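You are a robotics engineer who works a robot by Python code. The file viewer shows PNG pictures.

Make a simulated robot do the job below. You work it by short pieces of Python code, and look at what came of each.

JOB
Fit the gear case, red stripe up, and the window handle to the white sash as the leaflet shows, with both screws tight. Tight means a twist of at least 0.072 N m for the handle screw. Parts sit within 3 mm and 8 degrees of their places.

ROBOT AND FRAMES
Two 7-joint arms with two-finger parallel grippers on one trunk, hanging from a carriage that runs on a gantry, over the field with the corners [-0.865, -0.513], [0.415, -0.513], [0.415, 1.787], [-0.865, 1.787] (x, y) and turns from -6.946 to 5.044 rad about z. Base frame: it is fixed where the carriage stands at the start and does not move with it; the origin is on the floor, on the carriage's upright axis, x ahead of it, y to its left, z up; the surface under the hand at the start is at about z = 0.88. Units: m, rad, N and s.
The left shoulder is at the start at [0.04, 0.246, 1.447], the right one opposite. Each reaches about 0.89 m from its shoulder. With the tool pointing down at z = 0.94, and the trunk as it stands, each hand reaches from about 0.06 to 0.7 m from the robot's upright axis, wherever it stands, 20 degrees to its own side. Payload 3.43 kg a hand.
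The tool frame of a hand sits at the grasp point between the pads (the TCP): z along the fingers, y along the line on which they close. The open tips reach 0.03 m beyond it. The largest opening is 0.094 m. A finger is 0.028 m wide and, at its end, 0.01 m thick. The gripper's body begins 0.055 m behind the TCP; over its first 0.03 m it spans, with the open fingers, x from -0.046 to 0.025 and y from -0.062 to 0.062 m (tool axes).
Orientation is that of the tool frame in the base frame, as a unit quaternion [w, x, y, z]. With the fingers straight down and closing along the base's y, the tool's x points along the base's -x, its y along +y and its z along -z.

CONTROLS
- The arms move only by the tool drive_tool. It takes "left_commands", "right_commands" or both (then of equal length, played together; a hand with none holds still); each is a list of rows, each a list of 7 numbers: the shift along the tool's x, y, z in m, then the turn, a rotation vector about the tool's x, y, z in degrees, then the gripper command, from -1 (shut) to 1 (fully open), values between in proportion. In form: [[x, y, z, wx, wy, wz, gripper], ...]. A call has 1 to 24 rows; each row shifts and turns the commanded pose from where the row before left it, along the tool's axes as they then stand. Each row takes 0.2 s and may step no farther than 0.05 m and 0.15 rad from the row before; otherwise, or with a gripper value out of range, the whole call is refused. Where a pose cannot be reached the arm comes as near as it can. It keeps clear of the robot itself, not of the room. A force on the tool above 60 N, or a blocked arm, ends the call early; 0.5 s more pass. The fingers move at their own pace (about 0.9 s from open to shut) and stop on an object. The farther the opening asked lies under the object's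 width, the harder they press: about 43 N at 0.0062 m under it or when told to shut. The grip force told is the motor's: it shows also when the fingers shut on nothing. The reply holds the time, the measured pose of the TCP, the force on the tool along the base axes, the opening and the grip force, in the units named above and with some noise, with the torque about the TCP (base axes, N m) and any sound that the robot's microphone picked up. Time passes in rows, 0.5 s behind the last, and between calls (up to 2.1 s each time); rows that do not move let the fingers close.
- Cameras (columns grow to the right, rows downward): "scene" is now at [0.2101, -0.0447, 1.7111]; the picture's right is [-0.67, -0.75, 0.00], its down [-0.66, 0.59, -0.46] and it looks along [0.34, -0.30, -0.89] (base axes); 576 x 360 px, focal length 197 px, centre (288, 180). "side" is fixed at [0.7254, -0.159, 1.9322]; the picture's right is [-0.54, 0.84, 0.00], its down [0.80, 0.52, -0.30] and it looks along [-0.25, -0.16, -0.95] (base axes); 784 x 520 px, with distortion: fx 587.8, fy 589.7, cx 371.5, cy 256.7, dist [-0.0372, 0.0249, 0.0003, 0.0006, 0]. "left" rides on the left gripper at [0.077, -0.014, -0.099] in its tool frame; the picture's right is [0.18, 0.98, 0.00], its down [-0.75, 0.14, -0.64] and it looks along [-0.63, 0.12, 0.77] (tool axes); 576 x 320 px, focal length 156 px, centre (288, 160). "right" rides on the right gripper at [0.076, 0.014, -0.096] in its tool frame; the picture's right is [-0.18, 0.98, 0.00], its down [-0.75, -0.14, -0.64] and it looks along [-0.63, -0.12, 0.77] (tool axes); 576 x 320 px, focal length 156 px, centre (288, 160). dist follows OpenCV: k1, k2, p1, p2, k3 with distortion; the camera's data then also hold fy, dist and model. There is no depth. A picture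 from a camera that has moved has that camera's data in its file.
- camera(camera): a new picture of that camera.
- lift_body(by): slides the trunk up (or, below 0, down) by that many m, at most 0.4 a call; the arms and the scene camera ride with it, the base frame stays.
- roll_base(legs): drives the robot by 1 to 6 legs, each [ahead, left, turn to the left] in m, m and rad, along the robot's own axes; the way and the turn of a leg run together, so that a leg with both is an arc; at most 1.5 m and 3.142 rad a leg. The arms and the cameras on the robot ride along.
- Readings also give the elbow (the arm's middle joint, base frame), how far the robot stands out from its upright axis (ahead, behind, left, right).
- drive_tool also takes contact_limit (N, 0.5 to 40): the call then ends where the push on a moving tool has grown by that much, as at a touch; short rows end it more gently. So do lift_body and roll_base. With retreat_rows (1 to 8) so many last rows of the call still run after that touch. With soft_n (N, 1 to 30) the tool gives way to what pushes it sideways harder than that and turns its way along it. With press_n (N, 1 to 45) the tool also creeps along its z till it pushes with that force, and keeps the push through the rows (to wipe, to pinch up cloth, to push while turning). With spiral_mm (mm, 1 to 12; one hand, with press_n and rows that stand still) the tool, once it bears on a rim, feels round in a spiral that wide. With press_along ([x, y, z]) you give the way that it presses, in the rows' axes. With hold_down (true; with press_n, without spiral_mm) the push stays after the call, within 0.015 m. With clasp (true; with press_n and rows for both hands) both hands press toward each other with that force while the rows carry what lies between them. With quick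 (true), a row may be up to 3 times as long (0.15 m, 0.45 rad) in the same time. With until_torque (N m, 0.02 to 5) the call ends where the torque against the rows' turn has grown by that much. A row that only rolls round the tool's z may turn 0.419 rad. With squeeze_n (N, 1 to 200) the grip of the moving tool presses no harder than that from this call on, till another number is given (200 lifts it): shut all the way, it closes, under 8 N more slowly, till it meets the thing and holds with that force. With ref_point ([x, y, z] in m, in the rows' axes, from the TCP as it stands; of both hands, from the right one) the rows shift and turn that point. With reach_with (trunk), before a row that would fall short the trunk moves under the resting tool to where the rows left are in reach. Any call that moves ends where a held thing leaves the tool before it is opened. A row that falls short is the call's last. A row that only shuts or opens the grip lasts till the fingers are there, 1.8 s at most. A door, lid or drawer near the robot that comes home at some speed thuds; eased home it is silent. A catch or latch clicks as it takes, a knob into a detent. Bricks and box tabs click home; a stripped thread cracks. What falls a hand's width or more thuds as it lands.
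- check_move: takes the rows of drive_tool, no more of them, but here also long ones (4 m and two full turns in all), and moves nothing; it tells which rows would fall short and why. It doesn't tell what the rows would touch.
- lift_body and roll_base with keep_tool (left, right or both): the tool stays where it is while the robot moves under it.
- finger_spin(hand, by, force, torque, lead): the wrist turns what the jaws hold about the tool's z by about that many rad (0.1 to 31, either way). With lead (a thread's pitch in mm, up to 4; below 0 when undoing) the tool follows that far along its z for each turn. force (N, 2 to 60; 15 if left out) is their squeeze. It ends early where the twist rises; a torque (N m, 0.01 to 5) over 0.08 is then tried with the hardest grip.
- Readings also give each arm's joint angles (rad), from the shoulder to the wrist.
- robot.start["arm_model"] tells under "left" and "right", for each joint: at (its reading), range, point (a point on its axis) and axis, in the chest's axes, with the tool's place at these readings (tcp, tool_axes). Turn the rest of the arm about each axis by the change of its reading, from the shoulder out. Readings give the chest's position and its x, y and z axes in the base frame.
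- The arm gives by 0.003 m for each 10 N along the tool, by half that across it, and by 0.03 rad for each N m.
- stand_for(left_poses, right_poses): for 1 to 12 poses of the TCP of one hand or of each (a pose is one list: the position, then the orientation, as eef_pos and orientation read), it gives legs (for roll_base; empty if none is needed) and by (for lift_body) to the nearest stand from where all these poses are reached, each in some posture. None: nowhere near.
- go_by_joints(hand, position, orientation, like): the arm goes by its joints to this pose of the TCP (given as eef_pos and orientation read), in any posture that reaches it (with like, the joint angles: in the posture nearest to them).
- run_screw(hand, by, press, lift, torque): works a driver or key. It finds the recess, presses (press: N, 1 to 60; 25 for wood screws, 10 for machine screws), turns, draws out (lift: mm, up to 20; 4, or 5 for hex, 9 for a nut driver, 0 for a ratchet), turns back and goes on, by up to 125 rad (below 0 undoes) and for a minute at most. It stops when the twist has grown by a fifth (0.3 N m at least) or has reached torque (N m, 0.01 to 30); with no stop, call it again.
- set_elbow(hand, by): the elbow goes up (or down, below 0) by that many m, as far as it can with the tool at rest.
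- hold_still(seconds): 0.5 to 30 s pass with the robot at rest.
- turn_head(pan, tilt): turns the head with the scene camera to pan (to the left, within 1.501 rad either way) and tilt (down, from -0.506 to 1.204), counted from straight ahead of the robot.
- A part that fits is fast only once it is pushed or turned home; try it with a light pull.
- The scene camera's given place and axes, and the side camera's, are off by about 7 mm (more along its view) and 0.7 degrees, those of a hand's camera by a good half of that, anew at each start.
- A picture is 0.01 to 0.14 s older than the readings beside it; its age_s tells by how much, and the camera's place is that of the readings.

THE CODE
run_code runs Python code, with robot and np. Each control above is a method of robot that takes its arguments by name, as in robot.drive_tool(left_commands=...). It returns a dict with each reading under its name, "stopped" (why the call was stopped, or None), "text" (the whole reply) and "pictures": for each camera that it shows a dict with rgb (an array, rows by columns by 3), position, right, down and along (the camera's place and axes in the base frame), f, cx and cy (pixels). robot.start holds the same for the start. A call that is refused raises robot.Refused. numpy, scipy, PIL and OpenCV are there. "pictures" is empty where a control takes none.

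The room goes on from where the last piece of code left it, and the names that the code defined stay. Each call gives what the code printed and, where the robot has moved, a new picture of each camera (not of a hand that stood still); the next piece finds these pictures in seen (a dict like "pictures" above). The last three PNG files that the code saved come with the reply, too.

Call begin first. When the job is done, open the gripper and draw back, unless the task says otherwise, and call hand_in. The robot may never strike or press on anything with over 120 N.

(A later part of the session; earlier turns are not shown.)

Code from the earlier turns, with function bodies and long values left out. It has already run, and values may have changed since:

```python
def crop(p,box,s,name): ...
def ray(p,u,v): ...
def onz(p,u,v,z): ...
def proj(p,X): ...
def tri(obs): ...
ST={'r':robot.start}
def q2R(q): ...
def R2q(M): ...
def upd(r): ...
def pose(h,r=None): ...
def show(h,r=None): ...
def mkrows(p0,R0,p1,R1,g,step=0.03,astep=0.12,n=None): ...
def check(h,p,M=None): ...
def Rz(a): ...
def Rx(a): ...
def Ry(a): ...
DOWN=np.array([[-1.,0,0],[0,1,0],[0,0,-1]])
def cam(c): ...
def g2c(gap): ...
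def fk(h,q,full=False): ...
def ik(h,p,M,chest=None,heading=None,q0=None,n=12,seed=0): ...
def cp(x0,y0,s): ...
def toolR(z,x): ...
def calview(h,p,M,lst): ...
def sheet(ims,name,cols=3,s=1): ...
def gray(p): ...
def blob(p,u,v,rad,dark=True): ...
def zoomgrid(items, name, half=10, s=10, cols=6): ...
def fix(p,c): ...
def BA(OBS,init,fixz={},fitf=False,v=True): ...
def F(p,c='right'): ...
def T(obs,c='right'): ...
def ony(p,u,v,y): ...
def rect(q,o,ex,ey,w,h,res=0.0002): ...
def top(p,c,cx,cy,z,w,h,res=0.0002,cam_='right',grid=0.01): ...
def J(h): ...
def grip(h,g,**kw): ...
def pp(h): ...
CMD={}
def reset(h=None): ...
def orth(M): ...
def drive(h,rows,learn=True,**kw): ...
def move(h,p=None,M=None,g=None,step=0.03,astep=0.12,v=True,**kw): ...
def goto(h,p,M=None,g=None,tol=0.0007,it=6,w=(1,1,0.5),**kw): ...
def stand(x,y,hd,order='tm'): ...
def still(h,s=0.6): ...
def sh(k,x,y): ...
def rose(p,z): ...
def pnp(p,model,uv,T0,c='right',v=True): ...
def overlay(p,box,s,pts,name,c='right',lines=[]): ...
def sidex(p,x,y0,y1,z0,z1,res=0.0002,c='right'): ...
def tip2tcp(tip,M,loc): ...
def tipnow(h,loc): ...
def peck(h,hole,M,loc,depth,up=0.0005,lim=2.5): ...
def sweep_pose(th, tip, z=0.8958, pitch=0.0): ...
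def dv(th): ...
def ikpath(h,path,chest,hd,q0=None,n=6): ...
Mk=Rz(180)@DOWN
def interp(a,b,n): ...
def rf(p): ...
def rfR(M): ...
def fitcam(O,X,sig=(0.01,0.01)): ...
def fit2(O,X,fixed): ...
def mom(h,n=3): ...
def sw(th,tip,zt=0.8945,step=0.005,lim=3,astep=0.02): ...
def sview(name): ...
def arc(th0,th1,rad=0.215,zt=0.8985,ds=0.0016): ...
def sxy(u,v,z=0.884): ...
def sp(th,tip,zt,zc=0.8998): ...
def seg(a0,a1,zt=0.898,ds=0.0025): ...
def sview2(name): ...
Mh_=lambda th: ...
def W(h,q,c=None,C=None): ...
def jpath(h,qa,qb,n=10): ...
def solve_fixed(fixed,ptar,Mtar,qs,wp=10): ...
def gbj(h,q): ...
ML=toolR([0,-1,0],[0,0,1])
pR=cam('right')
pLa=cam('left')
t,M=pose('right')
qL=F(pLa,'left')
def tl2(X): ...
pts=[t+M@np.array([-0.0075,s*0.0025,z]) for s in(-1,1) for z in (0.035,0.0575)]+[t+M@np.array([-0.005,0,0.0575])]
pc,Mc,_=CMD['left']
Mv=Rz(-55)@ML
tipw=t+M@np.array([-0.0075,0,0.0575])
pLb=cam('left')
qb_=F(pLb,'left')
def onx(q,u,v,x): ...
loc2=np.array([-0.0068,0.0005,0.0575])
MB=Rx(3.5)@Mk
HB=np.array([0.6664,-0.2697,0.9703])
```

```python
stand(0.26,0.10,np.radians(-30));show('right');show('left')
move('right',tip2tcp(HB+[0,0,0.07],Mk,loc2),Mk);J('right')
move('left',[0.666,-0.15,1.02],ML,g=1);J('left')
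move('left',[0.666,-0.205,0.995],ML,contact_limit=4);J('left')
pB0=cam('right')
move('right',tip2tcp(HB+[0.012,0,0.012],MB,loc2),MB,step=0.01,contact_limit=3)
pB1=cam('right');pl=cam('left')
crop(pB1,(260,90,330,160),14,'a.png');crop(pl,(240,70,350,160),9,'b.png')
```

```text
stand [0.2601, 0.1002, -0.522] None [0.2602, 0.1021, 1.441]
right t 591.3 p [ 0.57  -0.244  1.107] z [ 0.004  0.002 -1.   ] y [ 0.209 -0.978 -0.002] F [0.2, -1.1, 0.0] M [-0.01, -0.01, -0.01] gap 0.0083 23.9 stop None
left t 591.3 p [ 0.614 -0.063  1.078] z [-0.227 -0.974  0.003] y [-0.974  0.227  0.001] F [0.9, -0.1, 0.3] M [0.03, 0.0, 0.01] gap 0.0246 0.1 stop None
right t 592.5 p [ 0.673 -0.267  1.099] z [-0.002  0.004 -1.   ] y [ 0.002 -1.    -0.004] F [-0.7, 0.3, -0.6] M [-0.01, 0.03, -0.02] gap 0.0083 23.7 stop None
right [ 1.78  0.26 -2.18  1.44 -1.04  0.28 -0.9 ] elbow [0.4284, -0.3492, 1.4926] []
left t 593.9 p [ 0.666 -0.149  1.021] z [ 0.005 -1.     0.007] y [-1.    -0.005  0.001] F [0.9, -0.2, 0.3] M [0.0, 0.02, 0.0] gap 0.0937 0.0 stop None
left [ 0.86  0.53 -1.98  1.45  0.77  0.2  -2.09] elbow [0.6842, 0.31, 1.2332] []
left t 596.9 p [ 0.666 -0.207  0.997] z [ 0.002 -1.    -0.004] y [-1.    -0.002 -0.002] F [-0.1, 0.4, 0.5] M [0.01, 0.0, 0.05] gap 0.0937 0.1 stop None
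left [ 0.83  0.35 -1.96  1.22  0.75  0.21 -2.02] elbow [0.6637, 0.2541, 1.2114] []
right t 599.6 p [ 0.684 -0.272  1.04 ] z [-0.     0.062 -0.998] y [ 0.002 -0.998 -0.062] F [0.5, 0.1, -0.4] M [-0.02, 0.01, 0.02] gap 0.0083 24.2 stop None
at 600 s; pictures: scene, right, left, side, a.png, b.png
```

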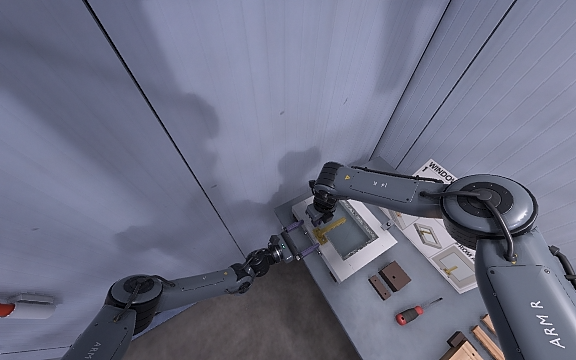

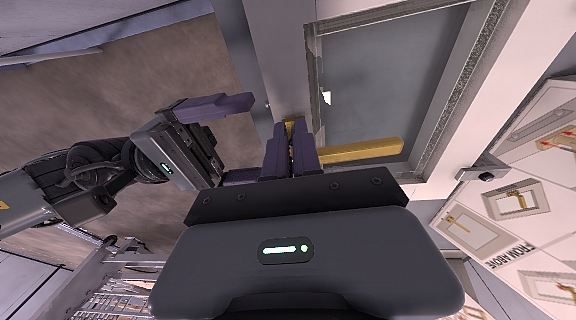

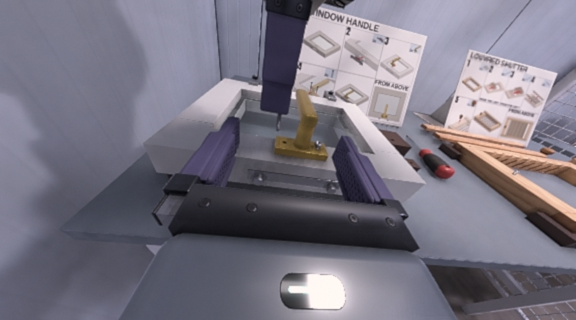

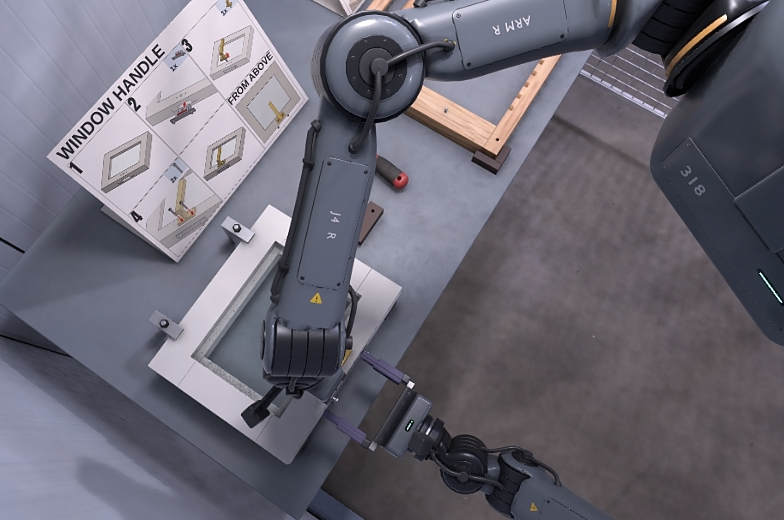

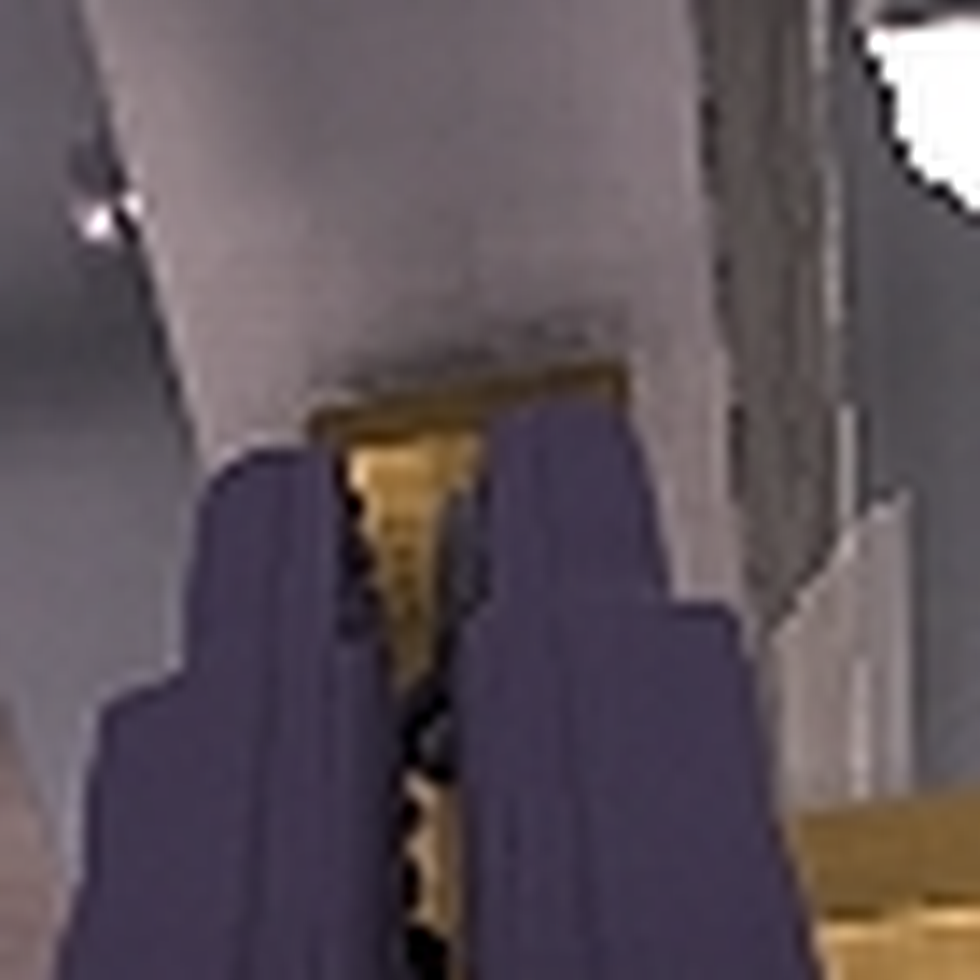

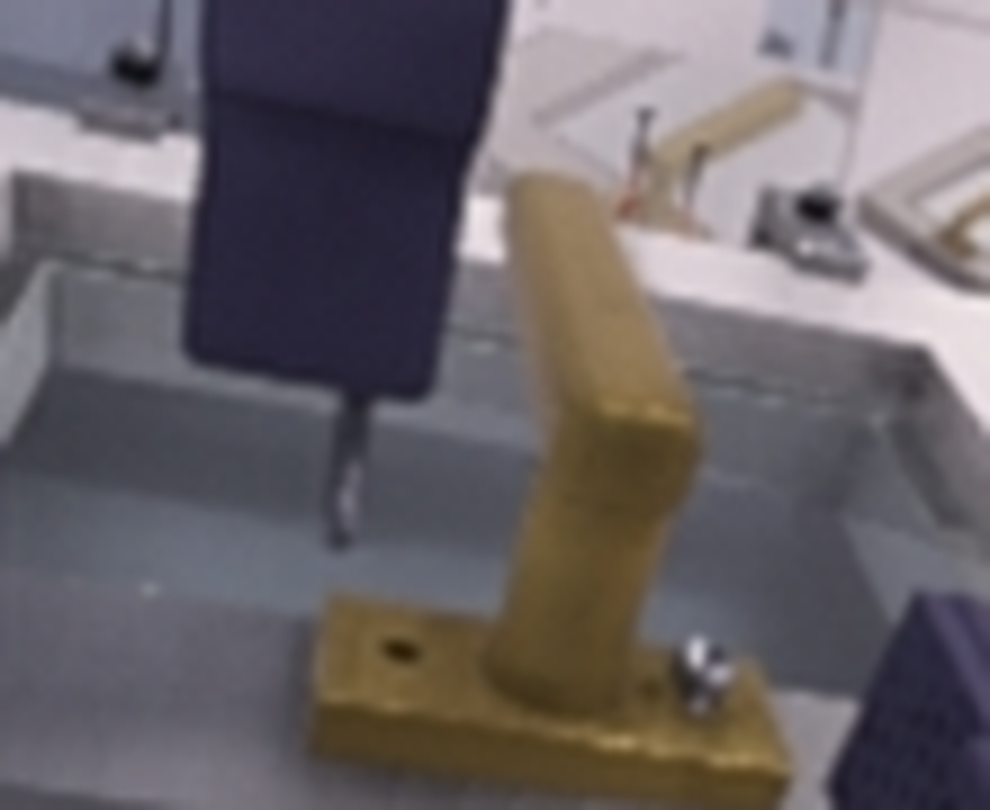

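```python
print('left: hole',ony(F(pl,'left'),240+400/9,70+650/9,-0.2697).round(4).tolist(),'tip',ony(F(pl,'left'),240+339/9,70+546/9,tipnow('right',loc2)[1]).round(4).tolist(),tipnow('right',loc2).round(4).tolist())
move('right',tip2tcp(HB+[0.012,-0.03,0.012],MB,loc2),MB,step=0.01,contact_limit=3);pB2=cam('right')
move('right',tip2tcp(HB+[0.012,-0.03,0.055],MB,loc2),MB,step=0.02)
move('right',tip2tcp(HB+[-0.03,0,0.055],MB,loc2),MB,step=0.02);pB3=cam('right')
move('right',tip2tcp(HB+[0.005,0,0.055],MB,loc2),MB,step=0.02)
sheet([top(p,'right',0.6664,-0.2697,0.9703,0.04,0.04,0.00007,grid=0.005) for p in (pB0,pB2,pB3)],'a.png',cols=3)
```

```text
left: hole [0.6678, -0.2697, 0.9675] tip [0.6784, -0.2689, 0.9822] [0.6777, -0.2689, 0.9828]
right t 601.5 p [ 0.687 -0.304  1.039] z [ 0.002  0.062 -0.998] y [ 0.002 -0.998 -0.062] F [0.6, 0.7, 0.2] M [0.0, 0.03, 0.02] gap 0.0083 23.8 stop None
right t 602.5 p [ 0.685 -0.303  1.083] z [ 0.002  0.062 -0.998] y [ 0.002 -0.998 -0.062] F [-0.3, -0.8, 0.8] M [0.0, 0.01, -0.03] gap 0.0083 23.6 stop None
right t 603.6 p [ 0.642 -0.274  1.083] z [ 0.002  0.062 -0.998] y [ 0.    -0.998 -0.062] F [0.1, 0.1, 0.1] M [-0.02, 0.0, 0.01] gap 0.0083 23.5 stop None
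right t 604.4 p [ 0.677 -0.273  1.083] z [-0.     0.062 -0.998] y [ 0.002 -0.998 -0.062] F [-0.3, 0.8, -0.3] M [0.01, 0.01, 0.02] gap 0.0083 23.7 stop None
at 604 s; pictures: scene, right, side, a.png
```

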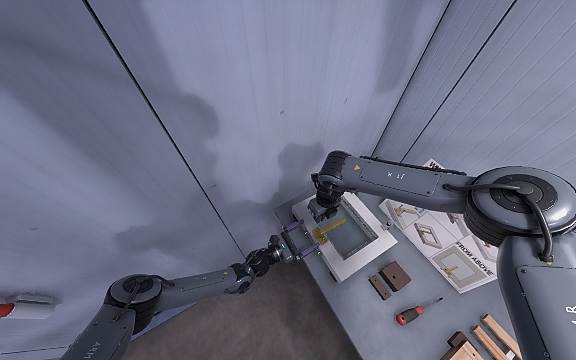

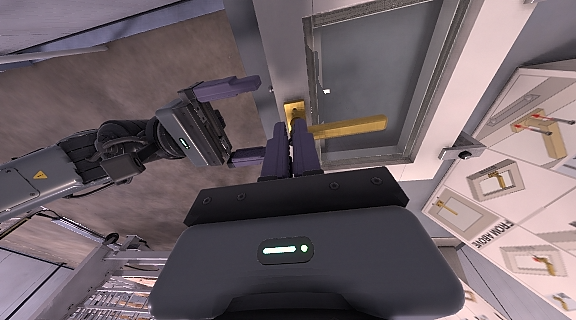

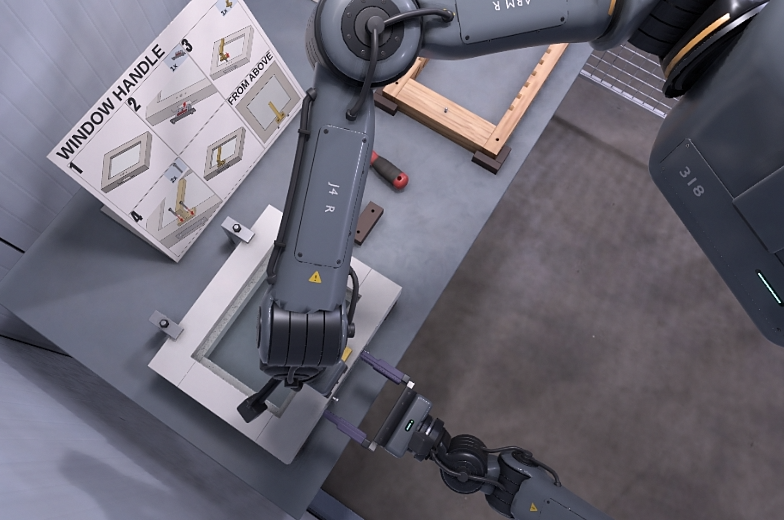

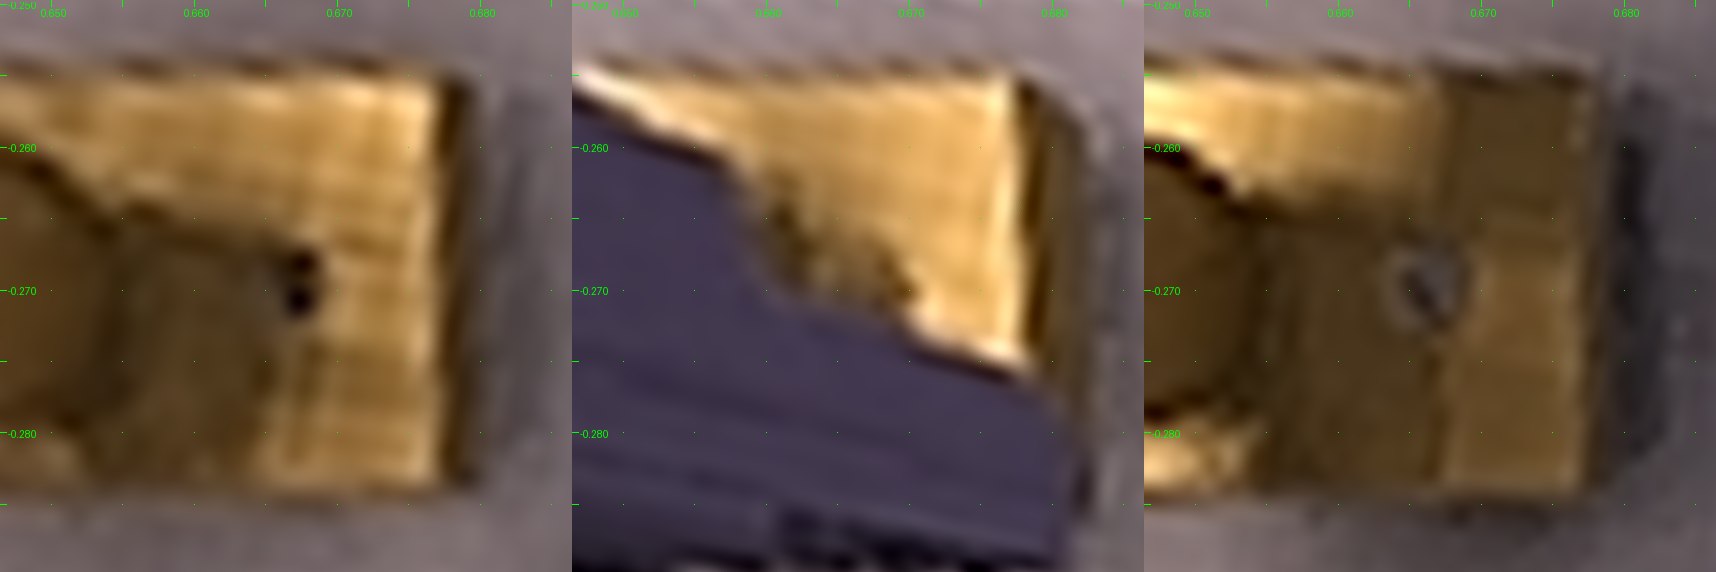

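```python
HB=np.array([0.6666,-0.2696,0.9703]);ax=MB[:,2]
move('right',tip2tcp(HB-ax*0.015+[0.001,0,0],MB,loc2),MB,step=0.008,contact_limit=3)
goto('right',tip2tcp(HB-ax*0.002,MB,loc2),MB,step=0.004,tol=0.0005,w=(1,1,0.2),contact_limit=3);print(tipnow('right',loc2).round(4).tolist())
pl=cam('left');crop(pl,(265,115,315,160),20,'b.png')
pr=cam('right');crop(pr,(275,105,315,150),20,'a.png')
```

```text
right t 606.4 p [ 0.675 -0.274  1.043] z [ 0.002  0.062 -0.998] y [ 0.002 -0.998 -0.062] F [0.7, -0.6, 0.0] M [0.02, 0.03, 0.02] gap 0.0083 23.4 stop None
right t 608.3 p [ 0.673 -0.272  1.029] z [-0.     0.062 -0.998] y [ 0.002 -0.998 -0.062] F [0.0, -0.1, 0.2] M [-0.01, 0.01, 0.0] gap 0.0083 23.7 stop None
[0.6664, -0.2694, 0.9716]
at 608 s; pictures: scene, right, side, b.png, a.png
```

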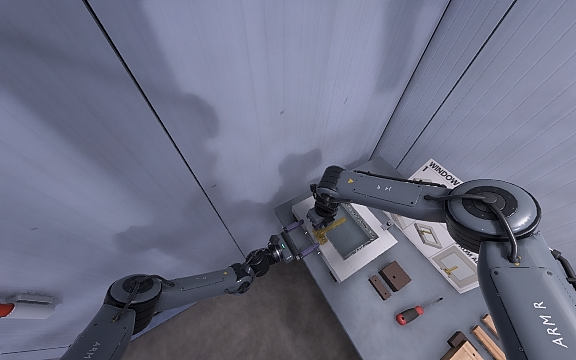

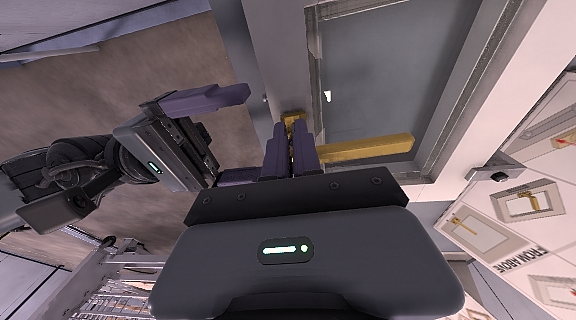

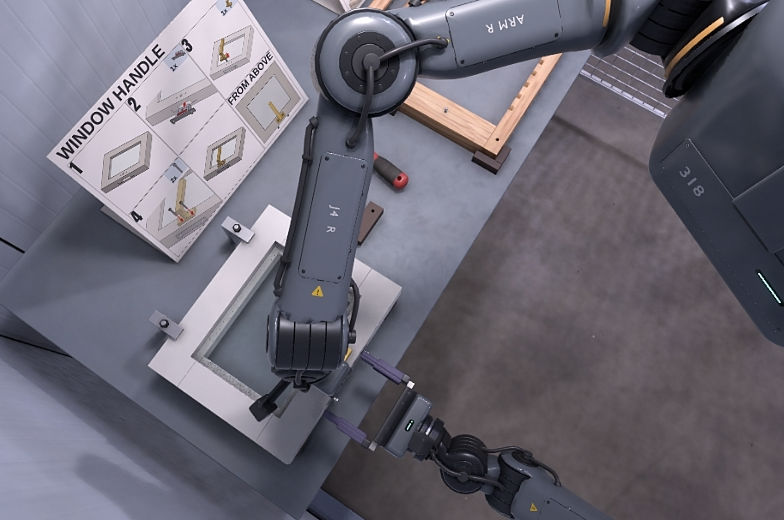

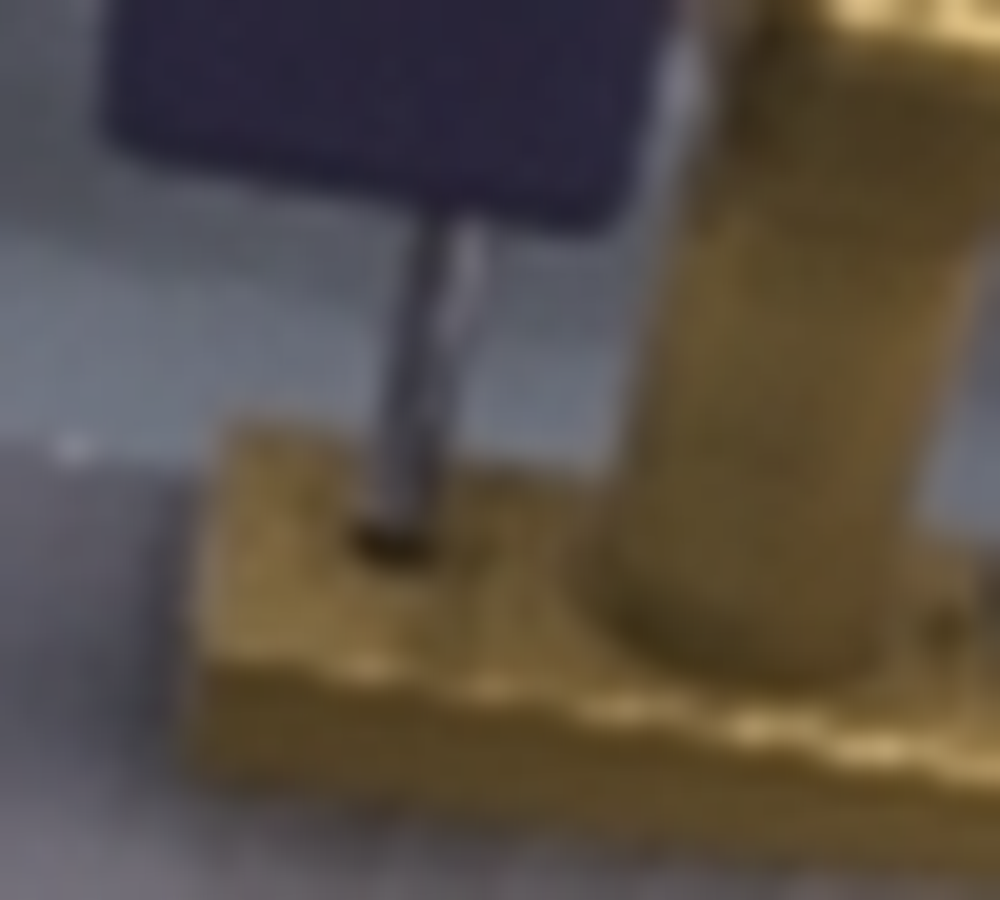

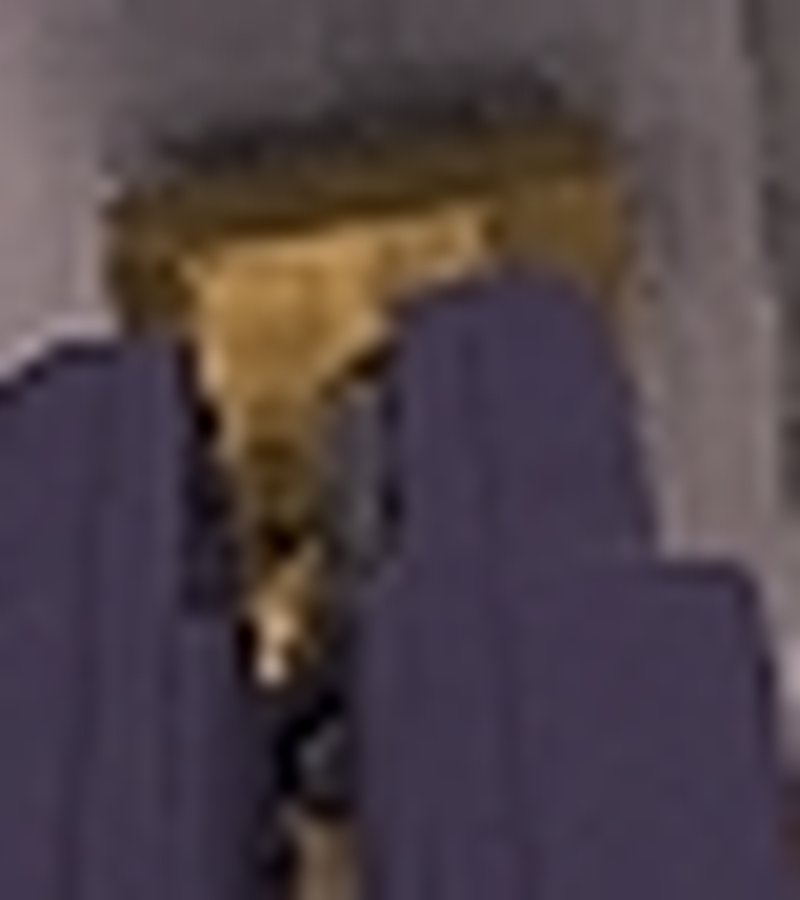

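```python
r=move('right',tip2tcp(HB+ax*0.008,MB,loc2),MB,step=0.002,contact_limit=2.5);print(tipnow('right',loc2).round(4).tolist())
if not r['stopped']:
    r=move('right',tip2tcp(HB+ax*0.023,MB,loc2),MB,step=0.002,contact_limit=2.5);print(tipnow('right',loc2).round(4).tolist())
pl=cam('left');crop(pl,(265,115,315,160),20,'b.png')
```

```text
right t 609.6 p [ 0.673 -0.271  1.019] z [ 0.     0.062 -0.998] y [ 0.    -0.998 -0.062] F [-0.7, 0.0, 0.5] M [0.0, 0.0, -0.01] gap 0.0083 23.5 stop None
[0.6663, -0.2681, 0.9614]
right t 611.6 p [ 0.673 -0.271  1.004] z [-0.     0.062 -0.998] y [ 0.002 -0.998 -0.062] F [0.0, 0.2, 0.2] M [0.0, 0.02, 0.01] gap 0.0083 23.4 stop None
[0.6667, -0.2683, 0.9461]
at 612 s; pictures: scene, right, side, b.png
```

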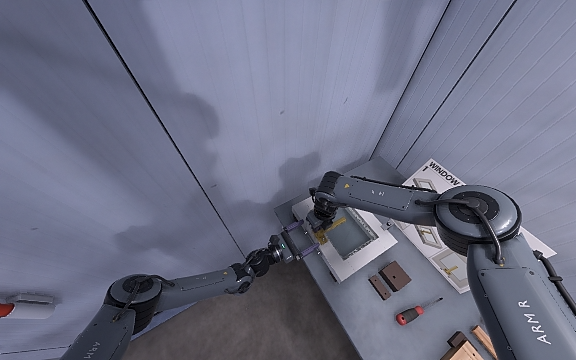

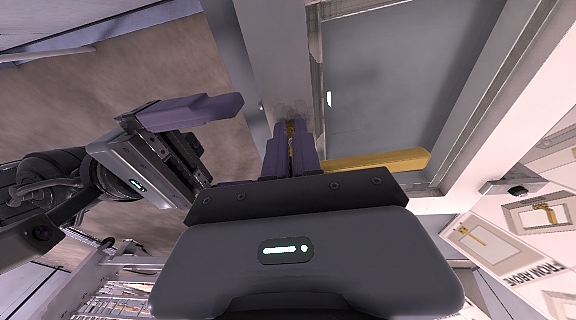

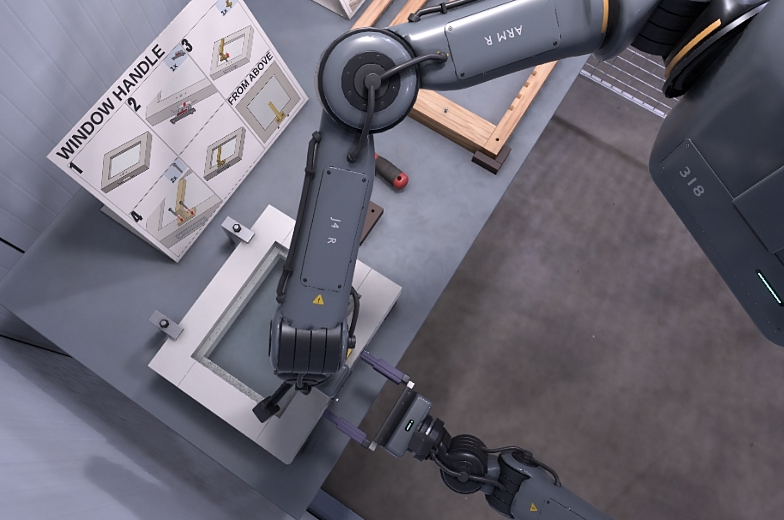

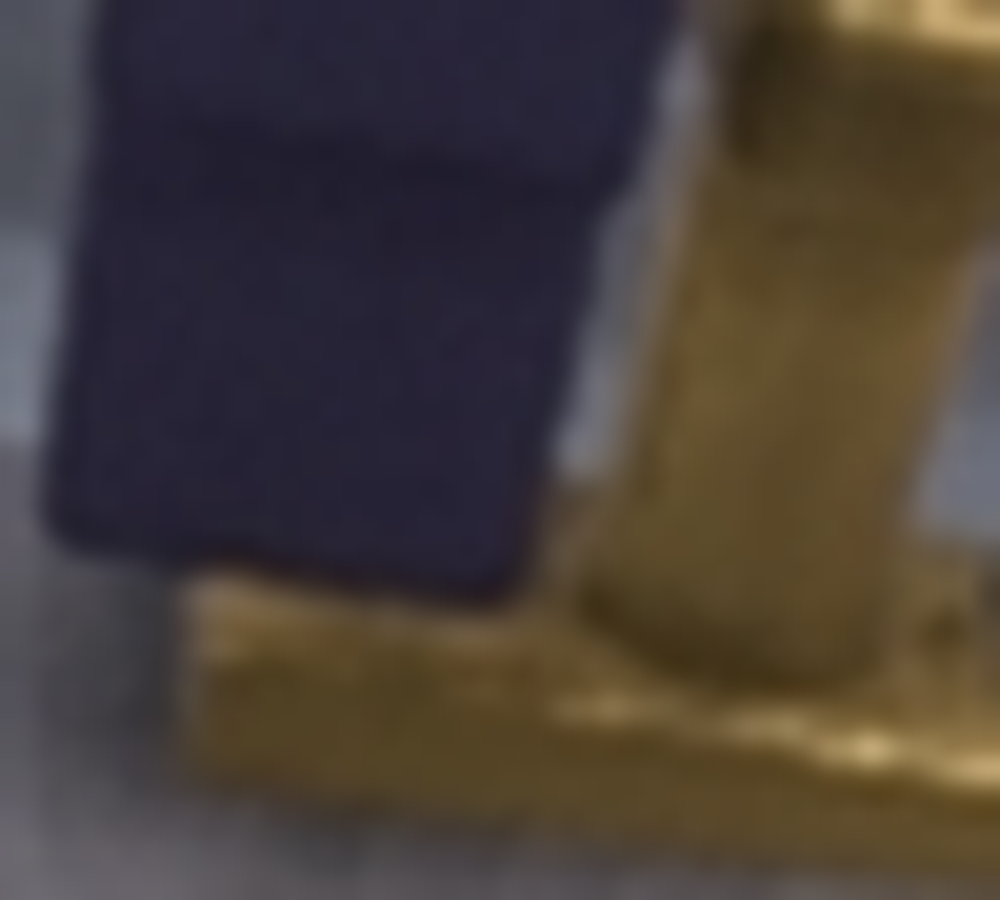

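```python
grip('right',g2c(0.02),squeeze_n=200)
move('right',CMD['right'][0]-ax*0.02+[0.002,0,0],step=0.005)
move('right',CMD['right'][0]-ax*0.04,step=0.015)
pl=cam('left');crop(pl,(265,105,335,165),15,'b.png')
pS1=cam('right');crop(pS1,(260,85,330,155),14,'a.png')
```

```text
right t 612.4 p [ 0.673 -0.271  1.004] z [ 0.     0.062 -0.998] y [-0.008 -0.998 -0.062] F [-0.7, -0.2, 0.2] M [0.02, 0.0, -0.02] gap 0.0201 0.0 stop None
right t 613.8 p [ 0.675 -0.272  1.025] z [ 0.     0.062 -0.998] y [-0.008 -0.998 -0.062] F [0.0, 0.2, -0.2] M [0.01, 0.02, 0.0] gap 0.0201 0.1 stop None
right t 614.9 p [ 0.674 -0.273  1.065] z [ 0.002  0.062 -0.998] y [-0.008 -0.998 -0.062] F [-0.5, -0.1, -0.1] M [-0.04, -0.01, 0.0] gap 0.0201 0.0 stop None
at 615 s; pictures: scene, right, side, b.png, a.png
```

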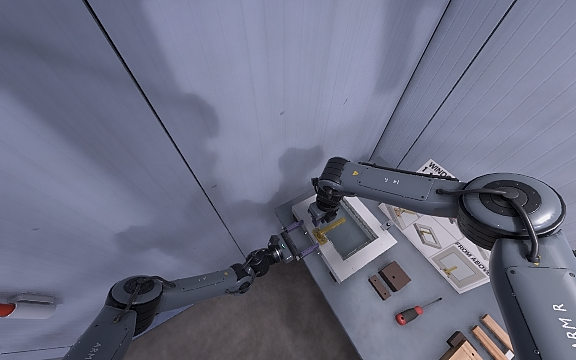

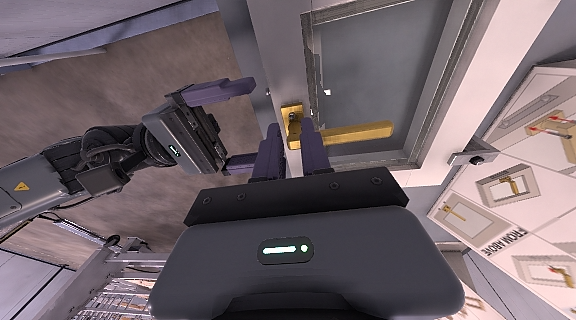

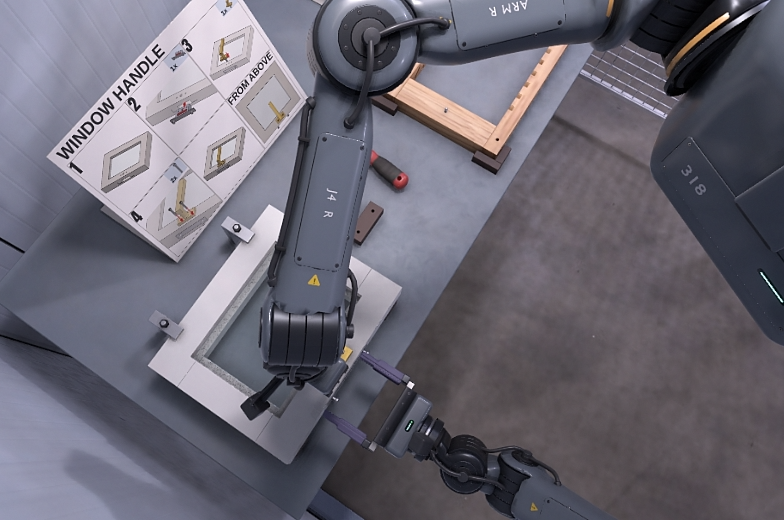

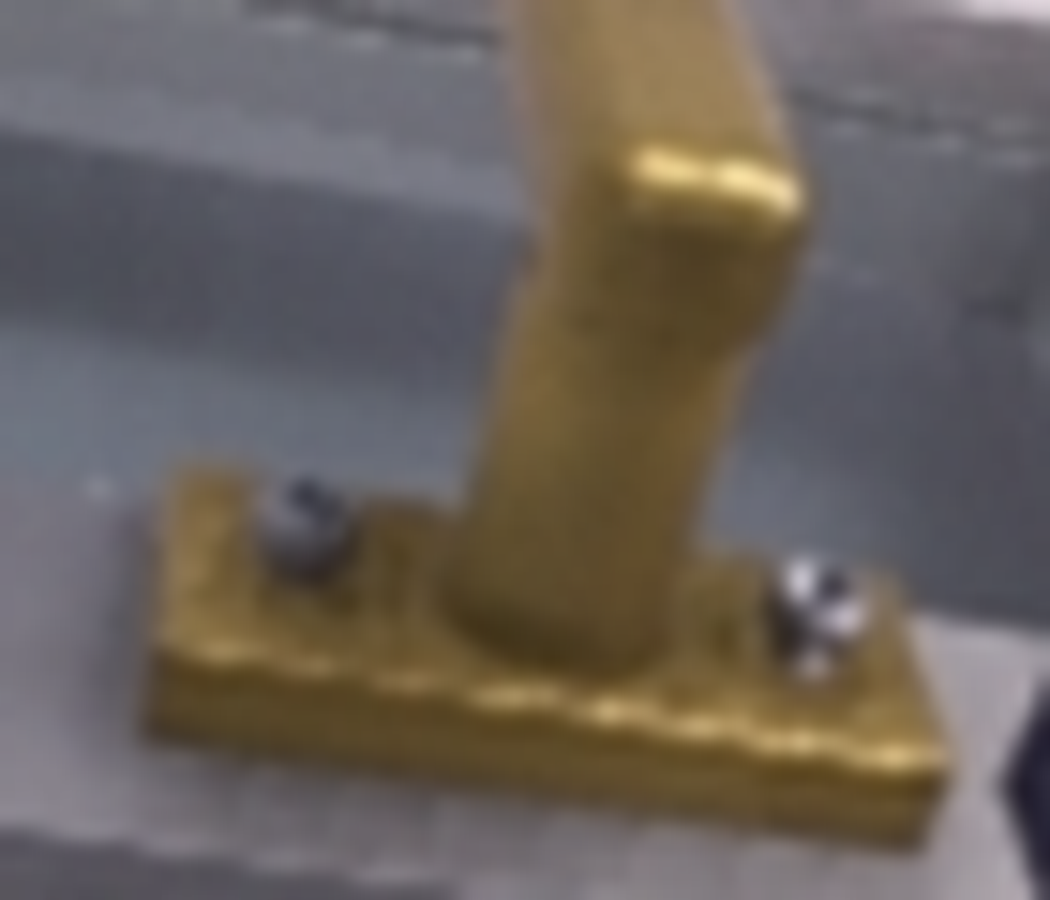

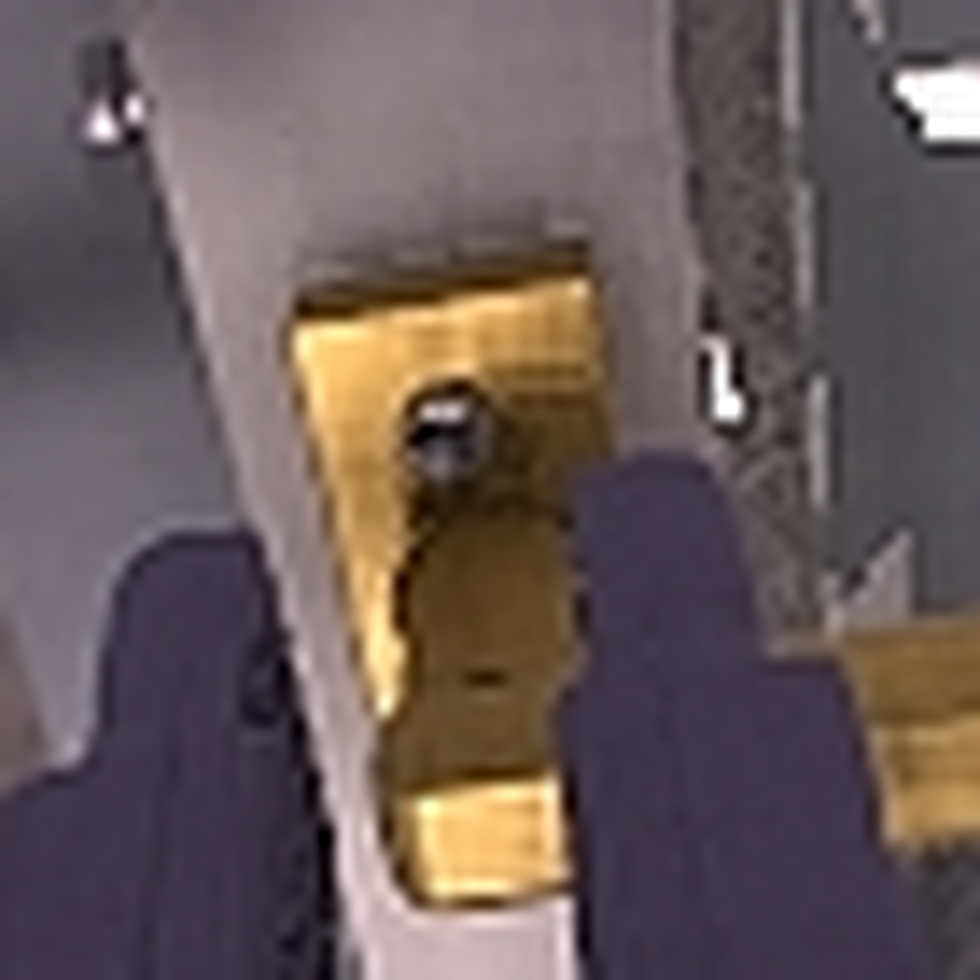

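```python
move('left',[0.666,-0.12,1.03],ML)
move('right',[0.66,-0.27,1.075],Mk,g=1)
VS=[]
for p_,M_ in [([0.66,-0.27,1.06],Mk),([0.60,-0.262,1.06],Mk),([0.565,-0.27,1.04],Mk),([0.64,-0.26,1.06],Rz(120)@DOWN),([0.645,-0.24,1.06],Rz(230)@DOWN)]:
    move('right',[CMD['right'][0][0],CMD['right'][0][1],1.075],v=False)
    move('right',[p_[0],p_[1],1.075],M_,v=False);move('right',p_,M_,contact_limit=4);still('right',0.5);VS.append(cam('right'))
move('right',[0.62,-0.27,1.10],Mk)
sheet([top(p,'right',0.645,-0.27,0.977,0.08,0.04,0.0001,grid=0.005) for p in VS],'a.png',cols=2)
```

```text
left t 616.2 p [ 0.667 -0.121  1.032] z [-0.002 -1.     0.   ] y [-1.     0.002  0.002] F [0.2, 0.5, 0.0] M [0.01, -0.04, -0.04] gap 0.0937 0.2 stop None
right t 617.2 p [ 0.661 -0.271  1.073] z [ 0.002 -0.002 -1.   ] y [-0.    -1.     0.002] F [0.3, -0.3, 0.4] M [-0.01, 0.0, 0.01] gap 0.0932 0.0 stop None
right t 618.8 p [ 0.661 -0.269  1.06 ] z [ 0.002 -0.002 -1.   ] y [-0.    -1.     0.002] F [-0.3, -0.6, 1.0] M [-0.02, 0.01, -0.01] gap 0.0932 0.0 stop None
right t 619.3 p [ 0.661 -0.27   1.061] z [ 0.002 -0.002 -1.   ] y [-0.    -1.     0.002] F [0.6, 0.5, -0.4] M [0.0, 0.01, -0.03] gap 0.0932 0.0 stop None
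right t 622.0 p [ 0.6   -0.262  1.06 ] z [ 0.002 -0.002 -1.   ] y [-0.    -1.     0.002] F [-0.4, 0.5, 0.4] M [0.02, -0.02, 0.03] gap 0.0932 0.1 stop None
right t 622.5 p [ 0.6   -0.262  1.06 ] z [ 0.002 -0.002 -1.   ] y [-0.    -1.     0.002] F [1.3, 0.2, -0.4] M [0.06, -0.02, 0.03] gap 0.0932 0.0 stop None
right t 625.8 p [ 0.565 -0.268  1.04 ] z [ 0.002 -0.002 -1.   ] y [ 0.002 -1.     0.002] F [-0.5, -0.1, 1.3] M [0.01, 0.0, 0.0] gap 0.0932 0.1 stop None
right t 626.3 p [ 0.565 -0.268  1.04 ] z [ 0.002 -0.002 -1.   ] y [ 0.002 -1.     0.002] F [0.5, 0.5, -0.4] M [0.0, -0.01, 0.01] gap 0.0932 0.0 stop None
right t 630.5 p [ 0.64  -0.261  1.061] z [-0.004  0.    -1.   ] y [-0.867 -0.498  0.004] F [0.0, 1.0, 0.0] M [-0.01, -0.01, 0.0] gap 0.0932 0.0 stop None
right t 631.0 p [ 0.64  -0.261  1.061] z [-0.004  0.    -1.   ] y [-0.867 -0.498  0.004] F [-0.3, -0.4, -0.3] M [0.0, 0.04, -0.03] gap 0.0932 0.0 stop None
right t 636.6 p [ 0.645 -0.24   1.058] z [-0.003  0.001 -1.   ] y [ 0.763 -0.647 -0.003] F [-0.1, 0.3, 0.8] M [0.02, 0.02, -0.03] gap 0.0932 0.0 stop None
right t 637.1 p [ 0.645 -0.24   1.058] z [-0.003  0.001 -1.   ] y [ 0.763 -0.647 -0.003] F [-0.5, -0.1, 0.3] M [0.01, 0.0, 0.01] gap 0.0932 0.0 stop None
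right t 639.3 p [ 0.618 -0.27   1.101] z [ 0.002 -0.    -1.   ] y [-0.002 -1.    -0.   ] F [0.0, -0.2, 0.2] M [0.04, 0.01, 0.04] gap 0.0932 0.1 stop None
at 639 s; pictures: scene, right, left, side, a.png
```

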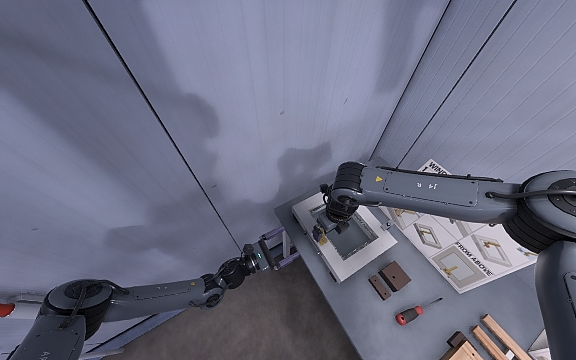

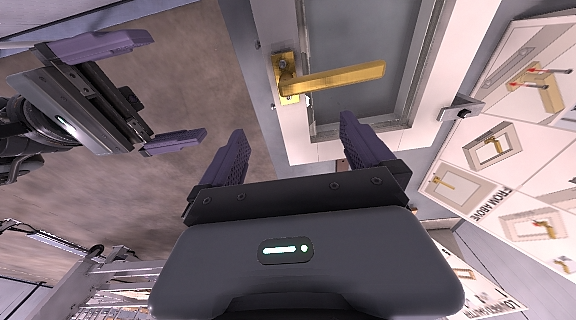

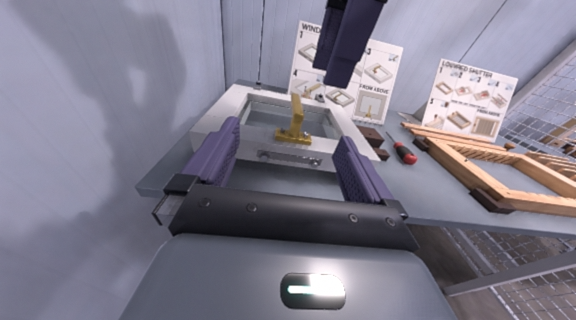

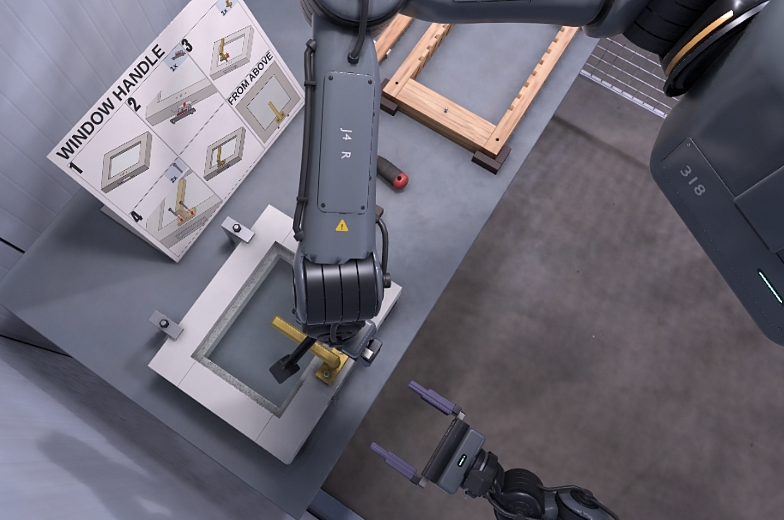

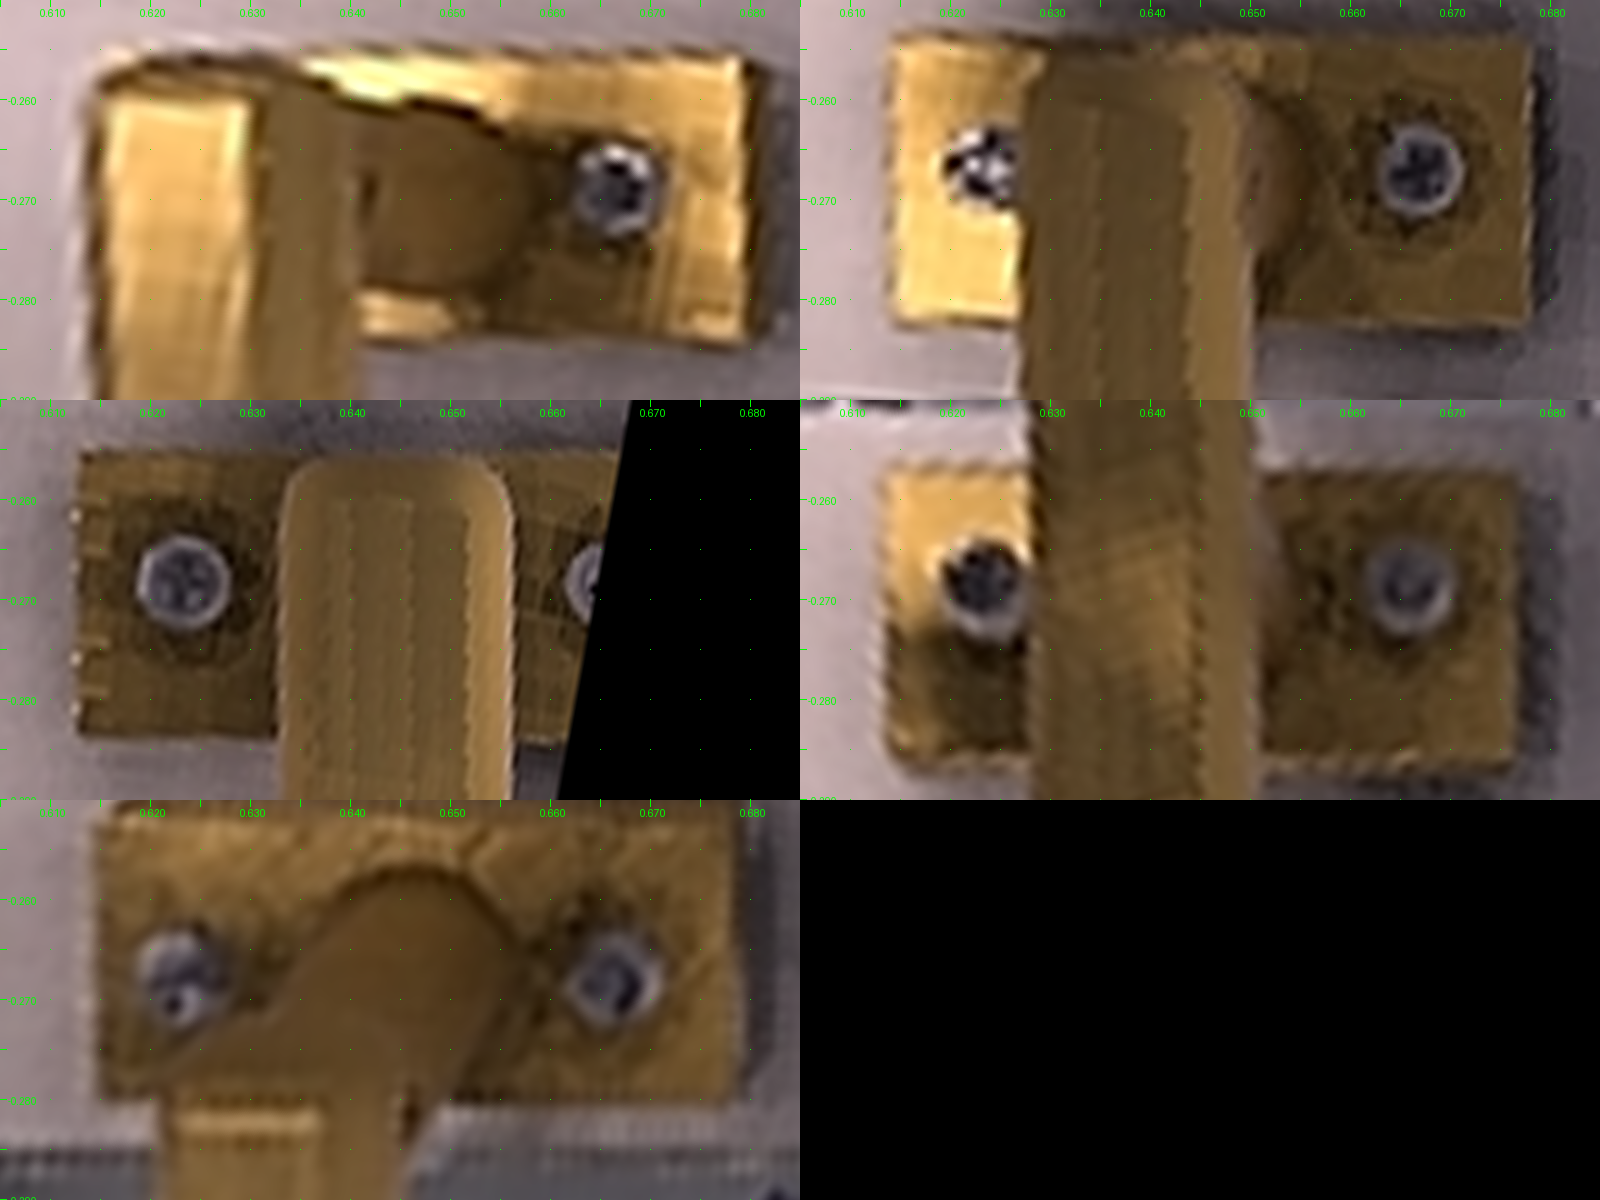

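```python
SA=np.array([0.6234,-0.2680,0.9775]);SB=np.array([0.6664,-0.2682,0.9775])
move('right',[0.45,-0.36,1.12],Rz(140)@DOWN)
move('right',[0.285,-0.38,1.05],Rz(80.5)@DOWN);J('right');pD1=cam('right')
move('right',[0.265,-0.45,1.0],Rz(80.5)@DOWN);J('right');pD2=cam('right')
move('right',[0.34,-0.42,1.02],Rz(170.5)@DOWN);J('right');pD3=cam('right')
sheet([top(p,'right',0.266,-0.45,0.895,0.10,0.24,0.0002) for p in (pD1,pD2,pD3)],'a.png',cols=3)
pside0=cam('side')
```

```text
right t 641.1 p [ 0.451 -0.36   1.121] z [-0.002  0.001 -1.   ] y [-0.641 -0.767  0.001] F [0.1, 0.0, 0.5] M [-0.03, -0.05, 0.0] gap 0.0932 0.1 stop None
right t 643.3 p [ 0.284 -0.38   1.05 ] z [ 0.  0. -1.] y [-0.986  0.165  0.   ] F [-0.1, -0.6, -0.1] M [0.01, 0.03, -0.02] gap 0.0932 0.2 stop None
right [ 1.72  1.57 -2.21  2.28 -1.18 -0.31  0.29] elbow [0.0288, -0.4372, 1.4273] []
right t 644.2 p [ 0.264 -0.451  1.001] z [-0.001  0.004 -1.   ] y [-0.987  0.163  0.002] F [0.5, -0.9, 0.0] M [-0.03, 0.03, 0.0] gap 0.0932 0.0 stop None
right [ 1.62  1.57 -2.24  2.   -1.   -0.24  0.  ] elbow [0.0251, -0.4389, 1.423] []
right t 647.5 p [ 0.339 -0.418  1.019] z [-0.004 -0.002 -1.   ] y [-0.163 -0.987  0.002] F [-0.4, 0.3, 0.4] M [-0.02, 0.0, 0.01] gap 0.0932 0.1 stop None
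right [ 1.58  1.36 -2.13  2.04 -1.07 -0.24 -1.31] elbow [0.0952, -0.4624, 1.4257] []
at 647 s; pictures: scene, right, side, a.png
```

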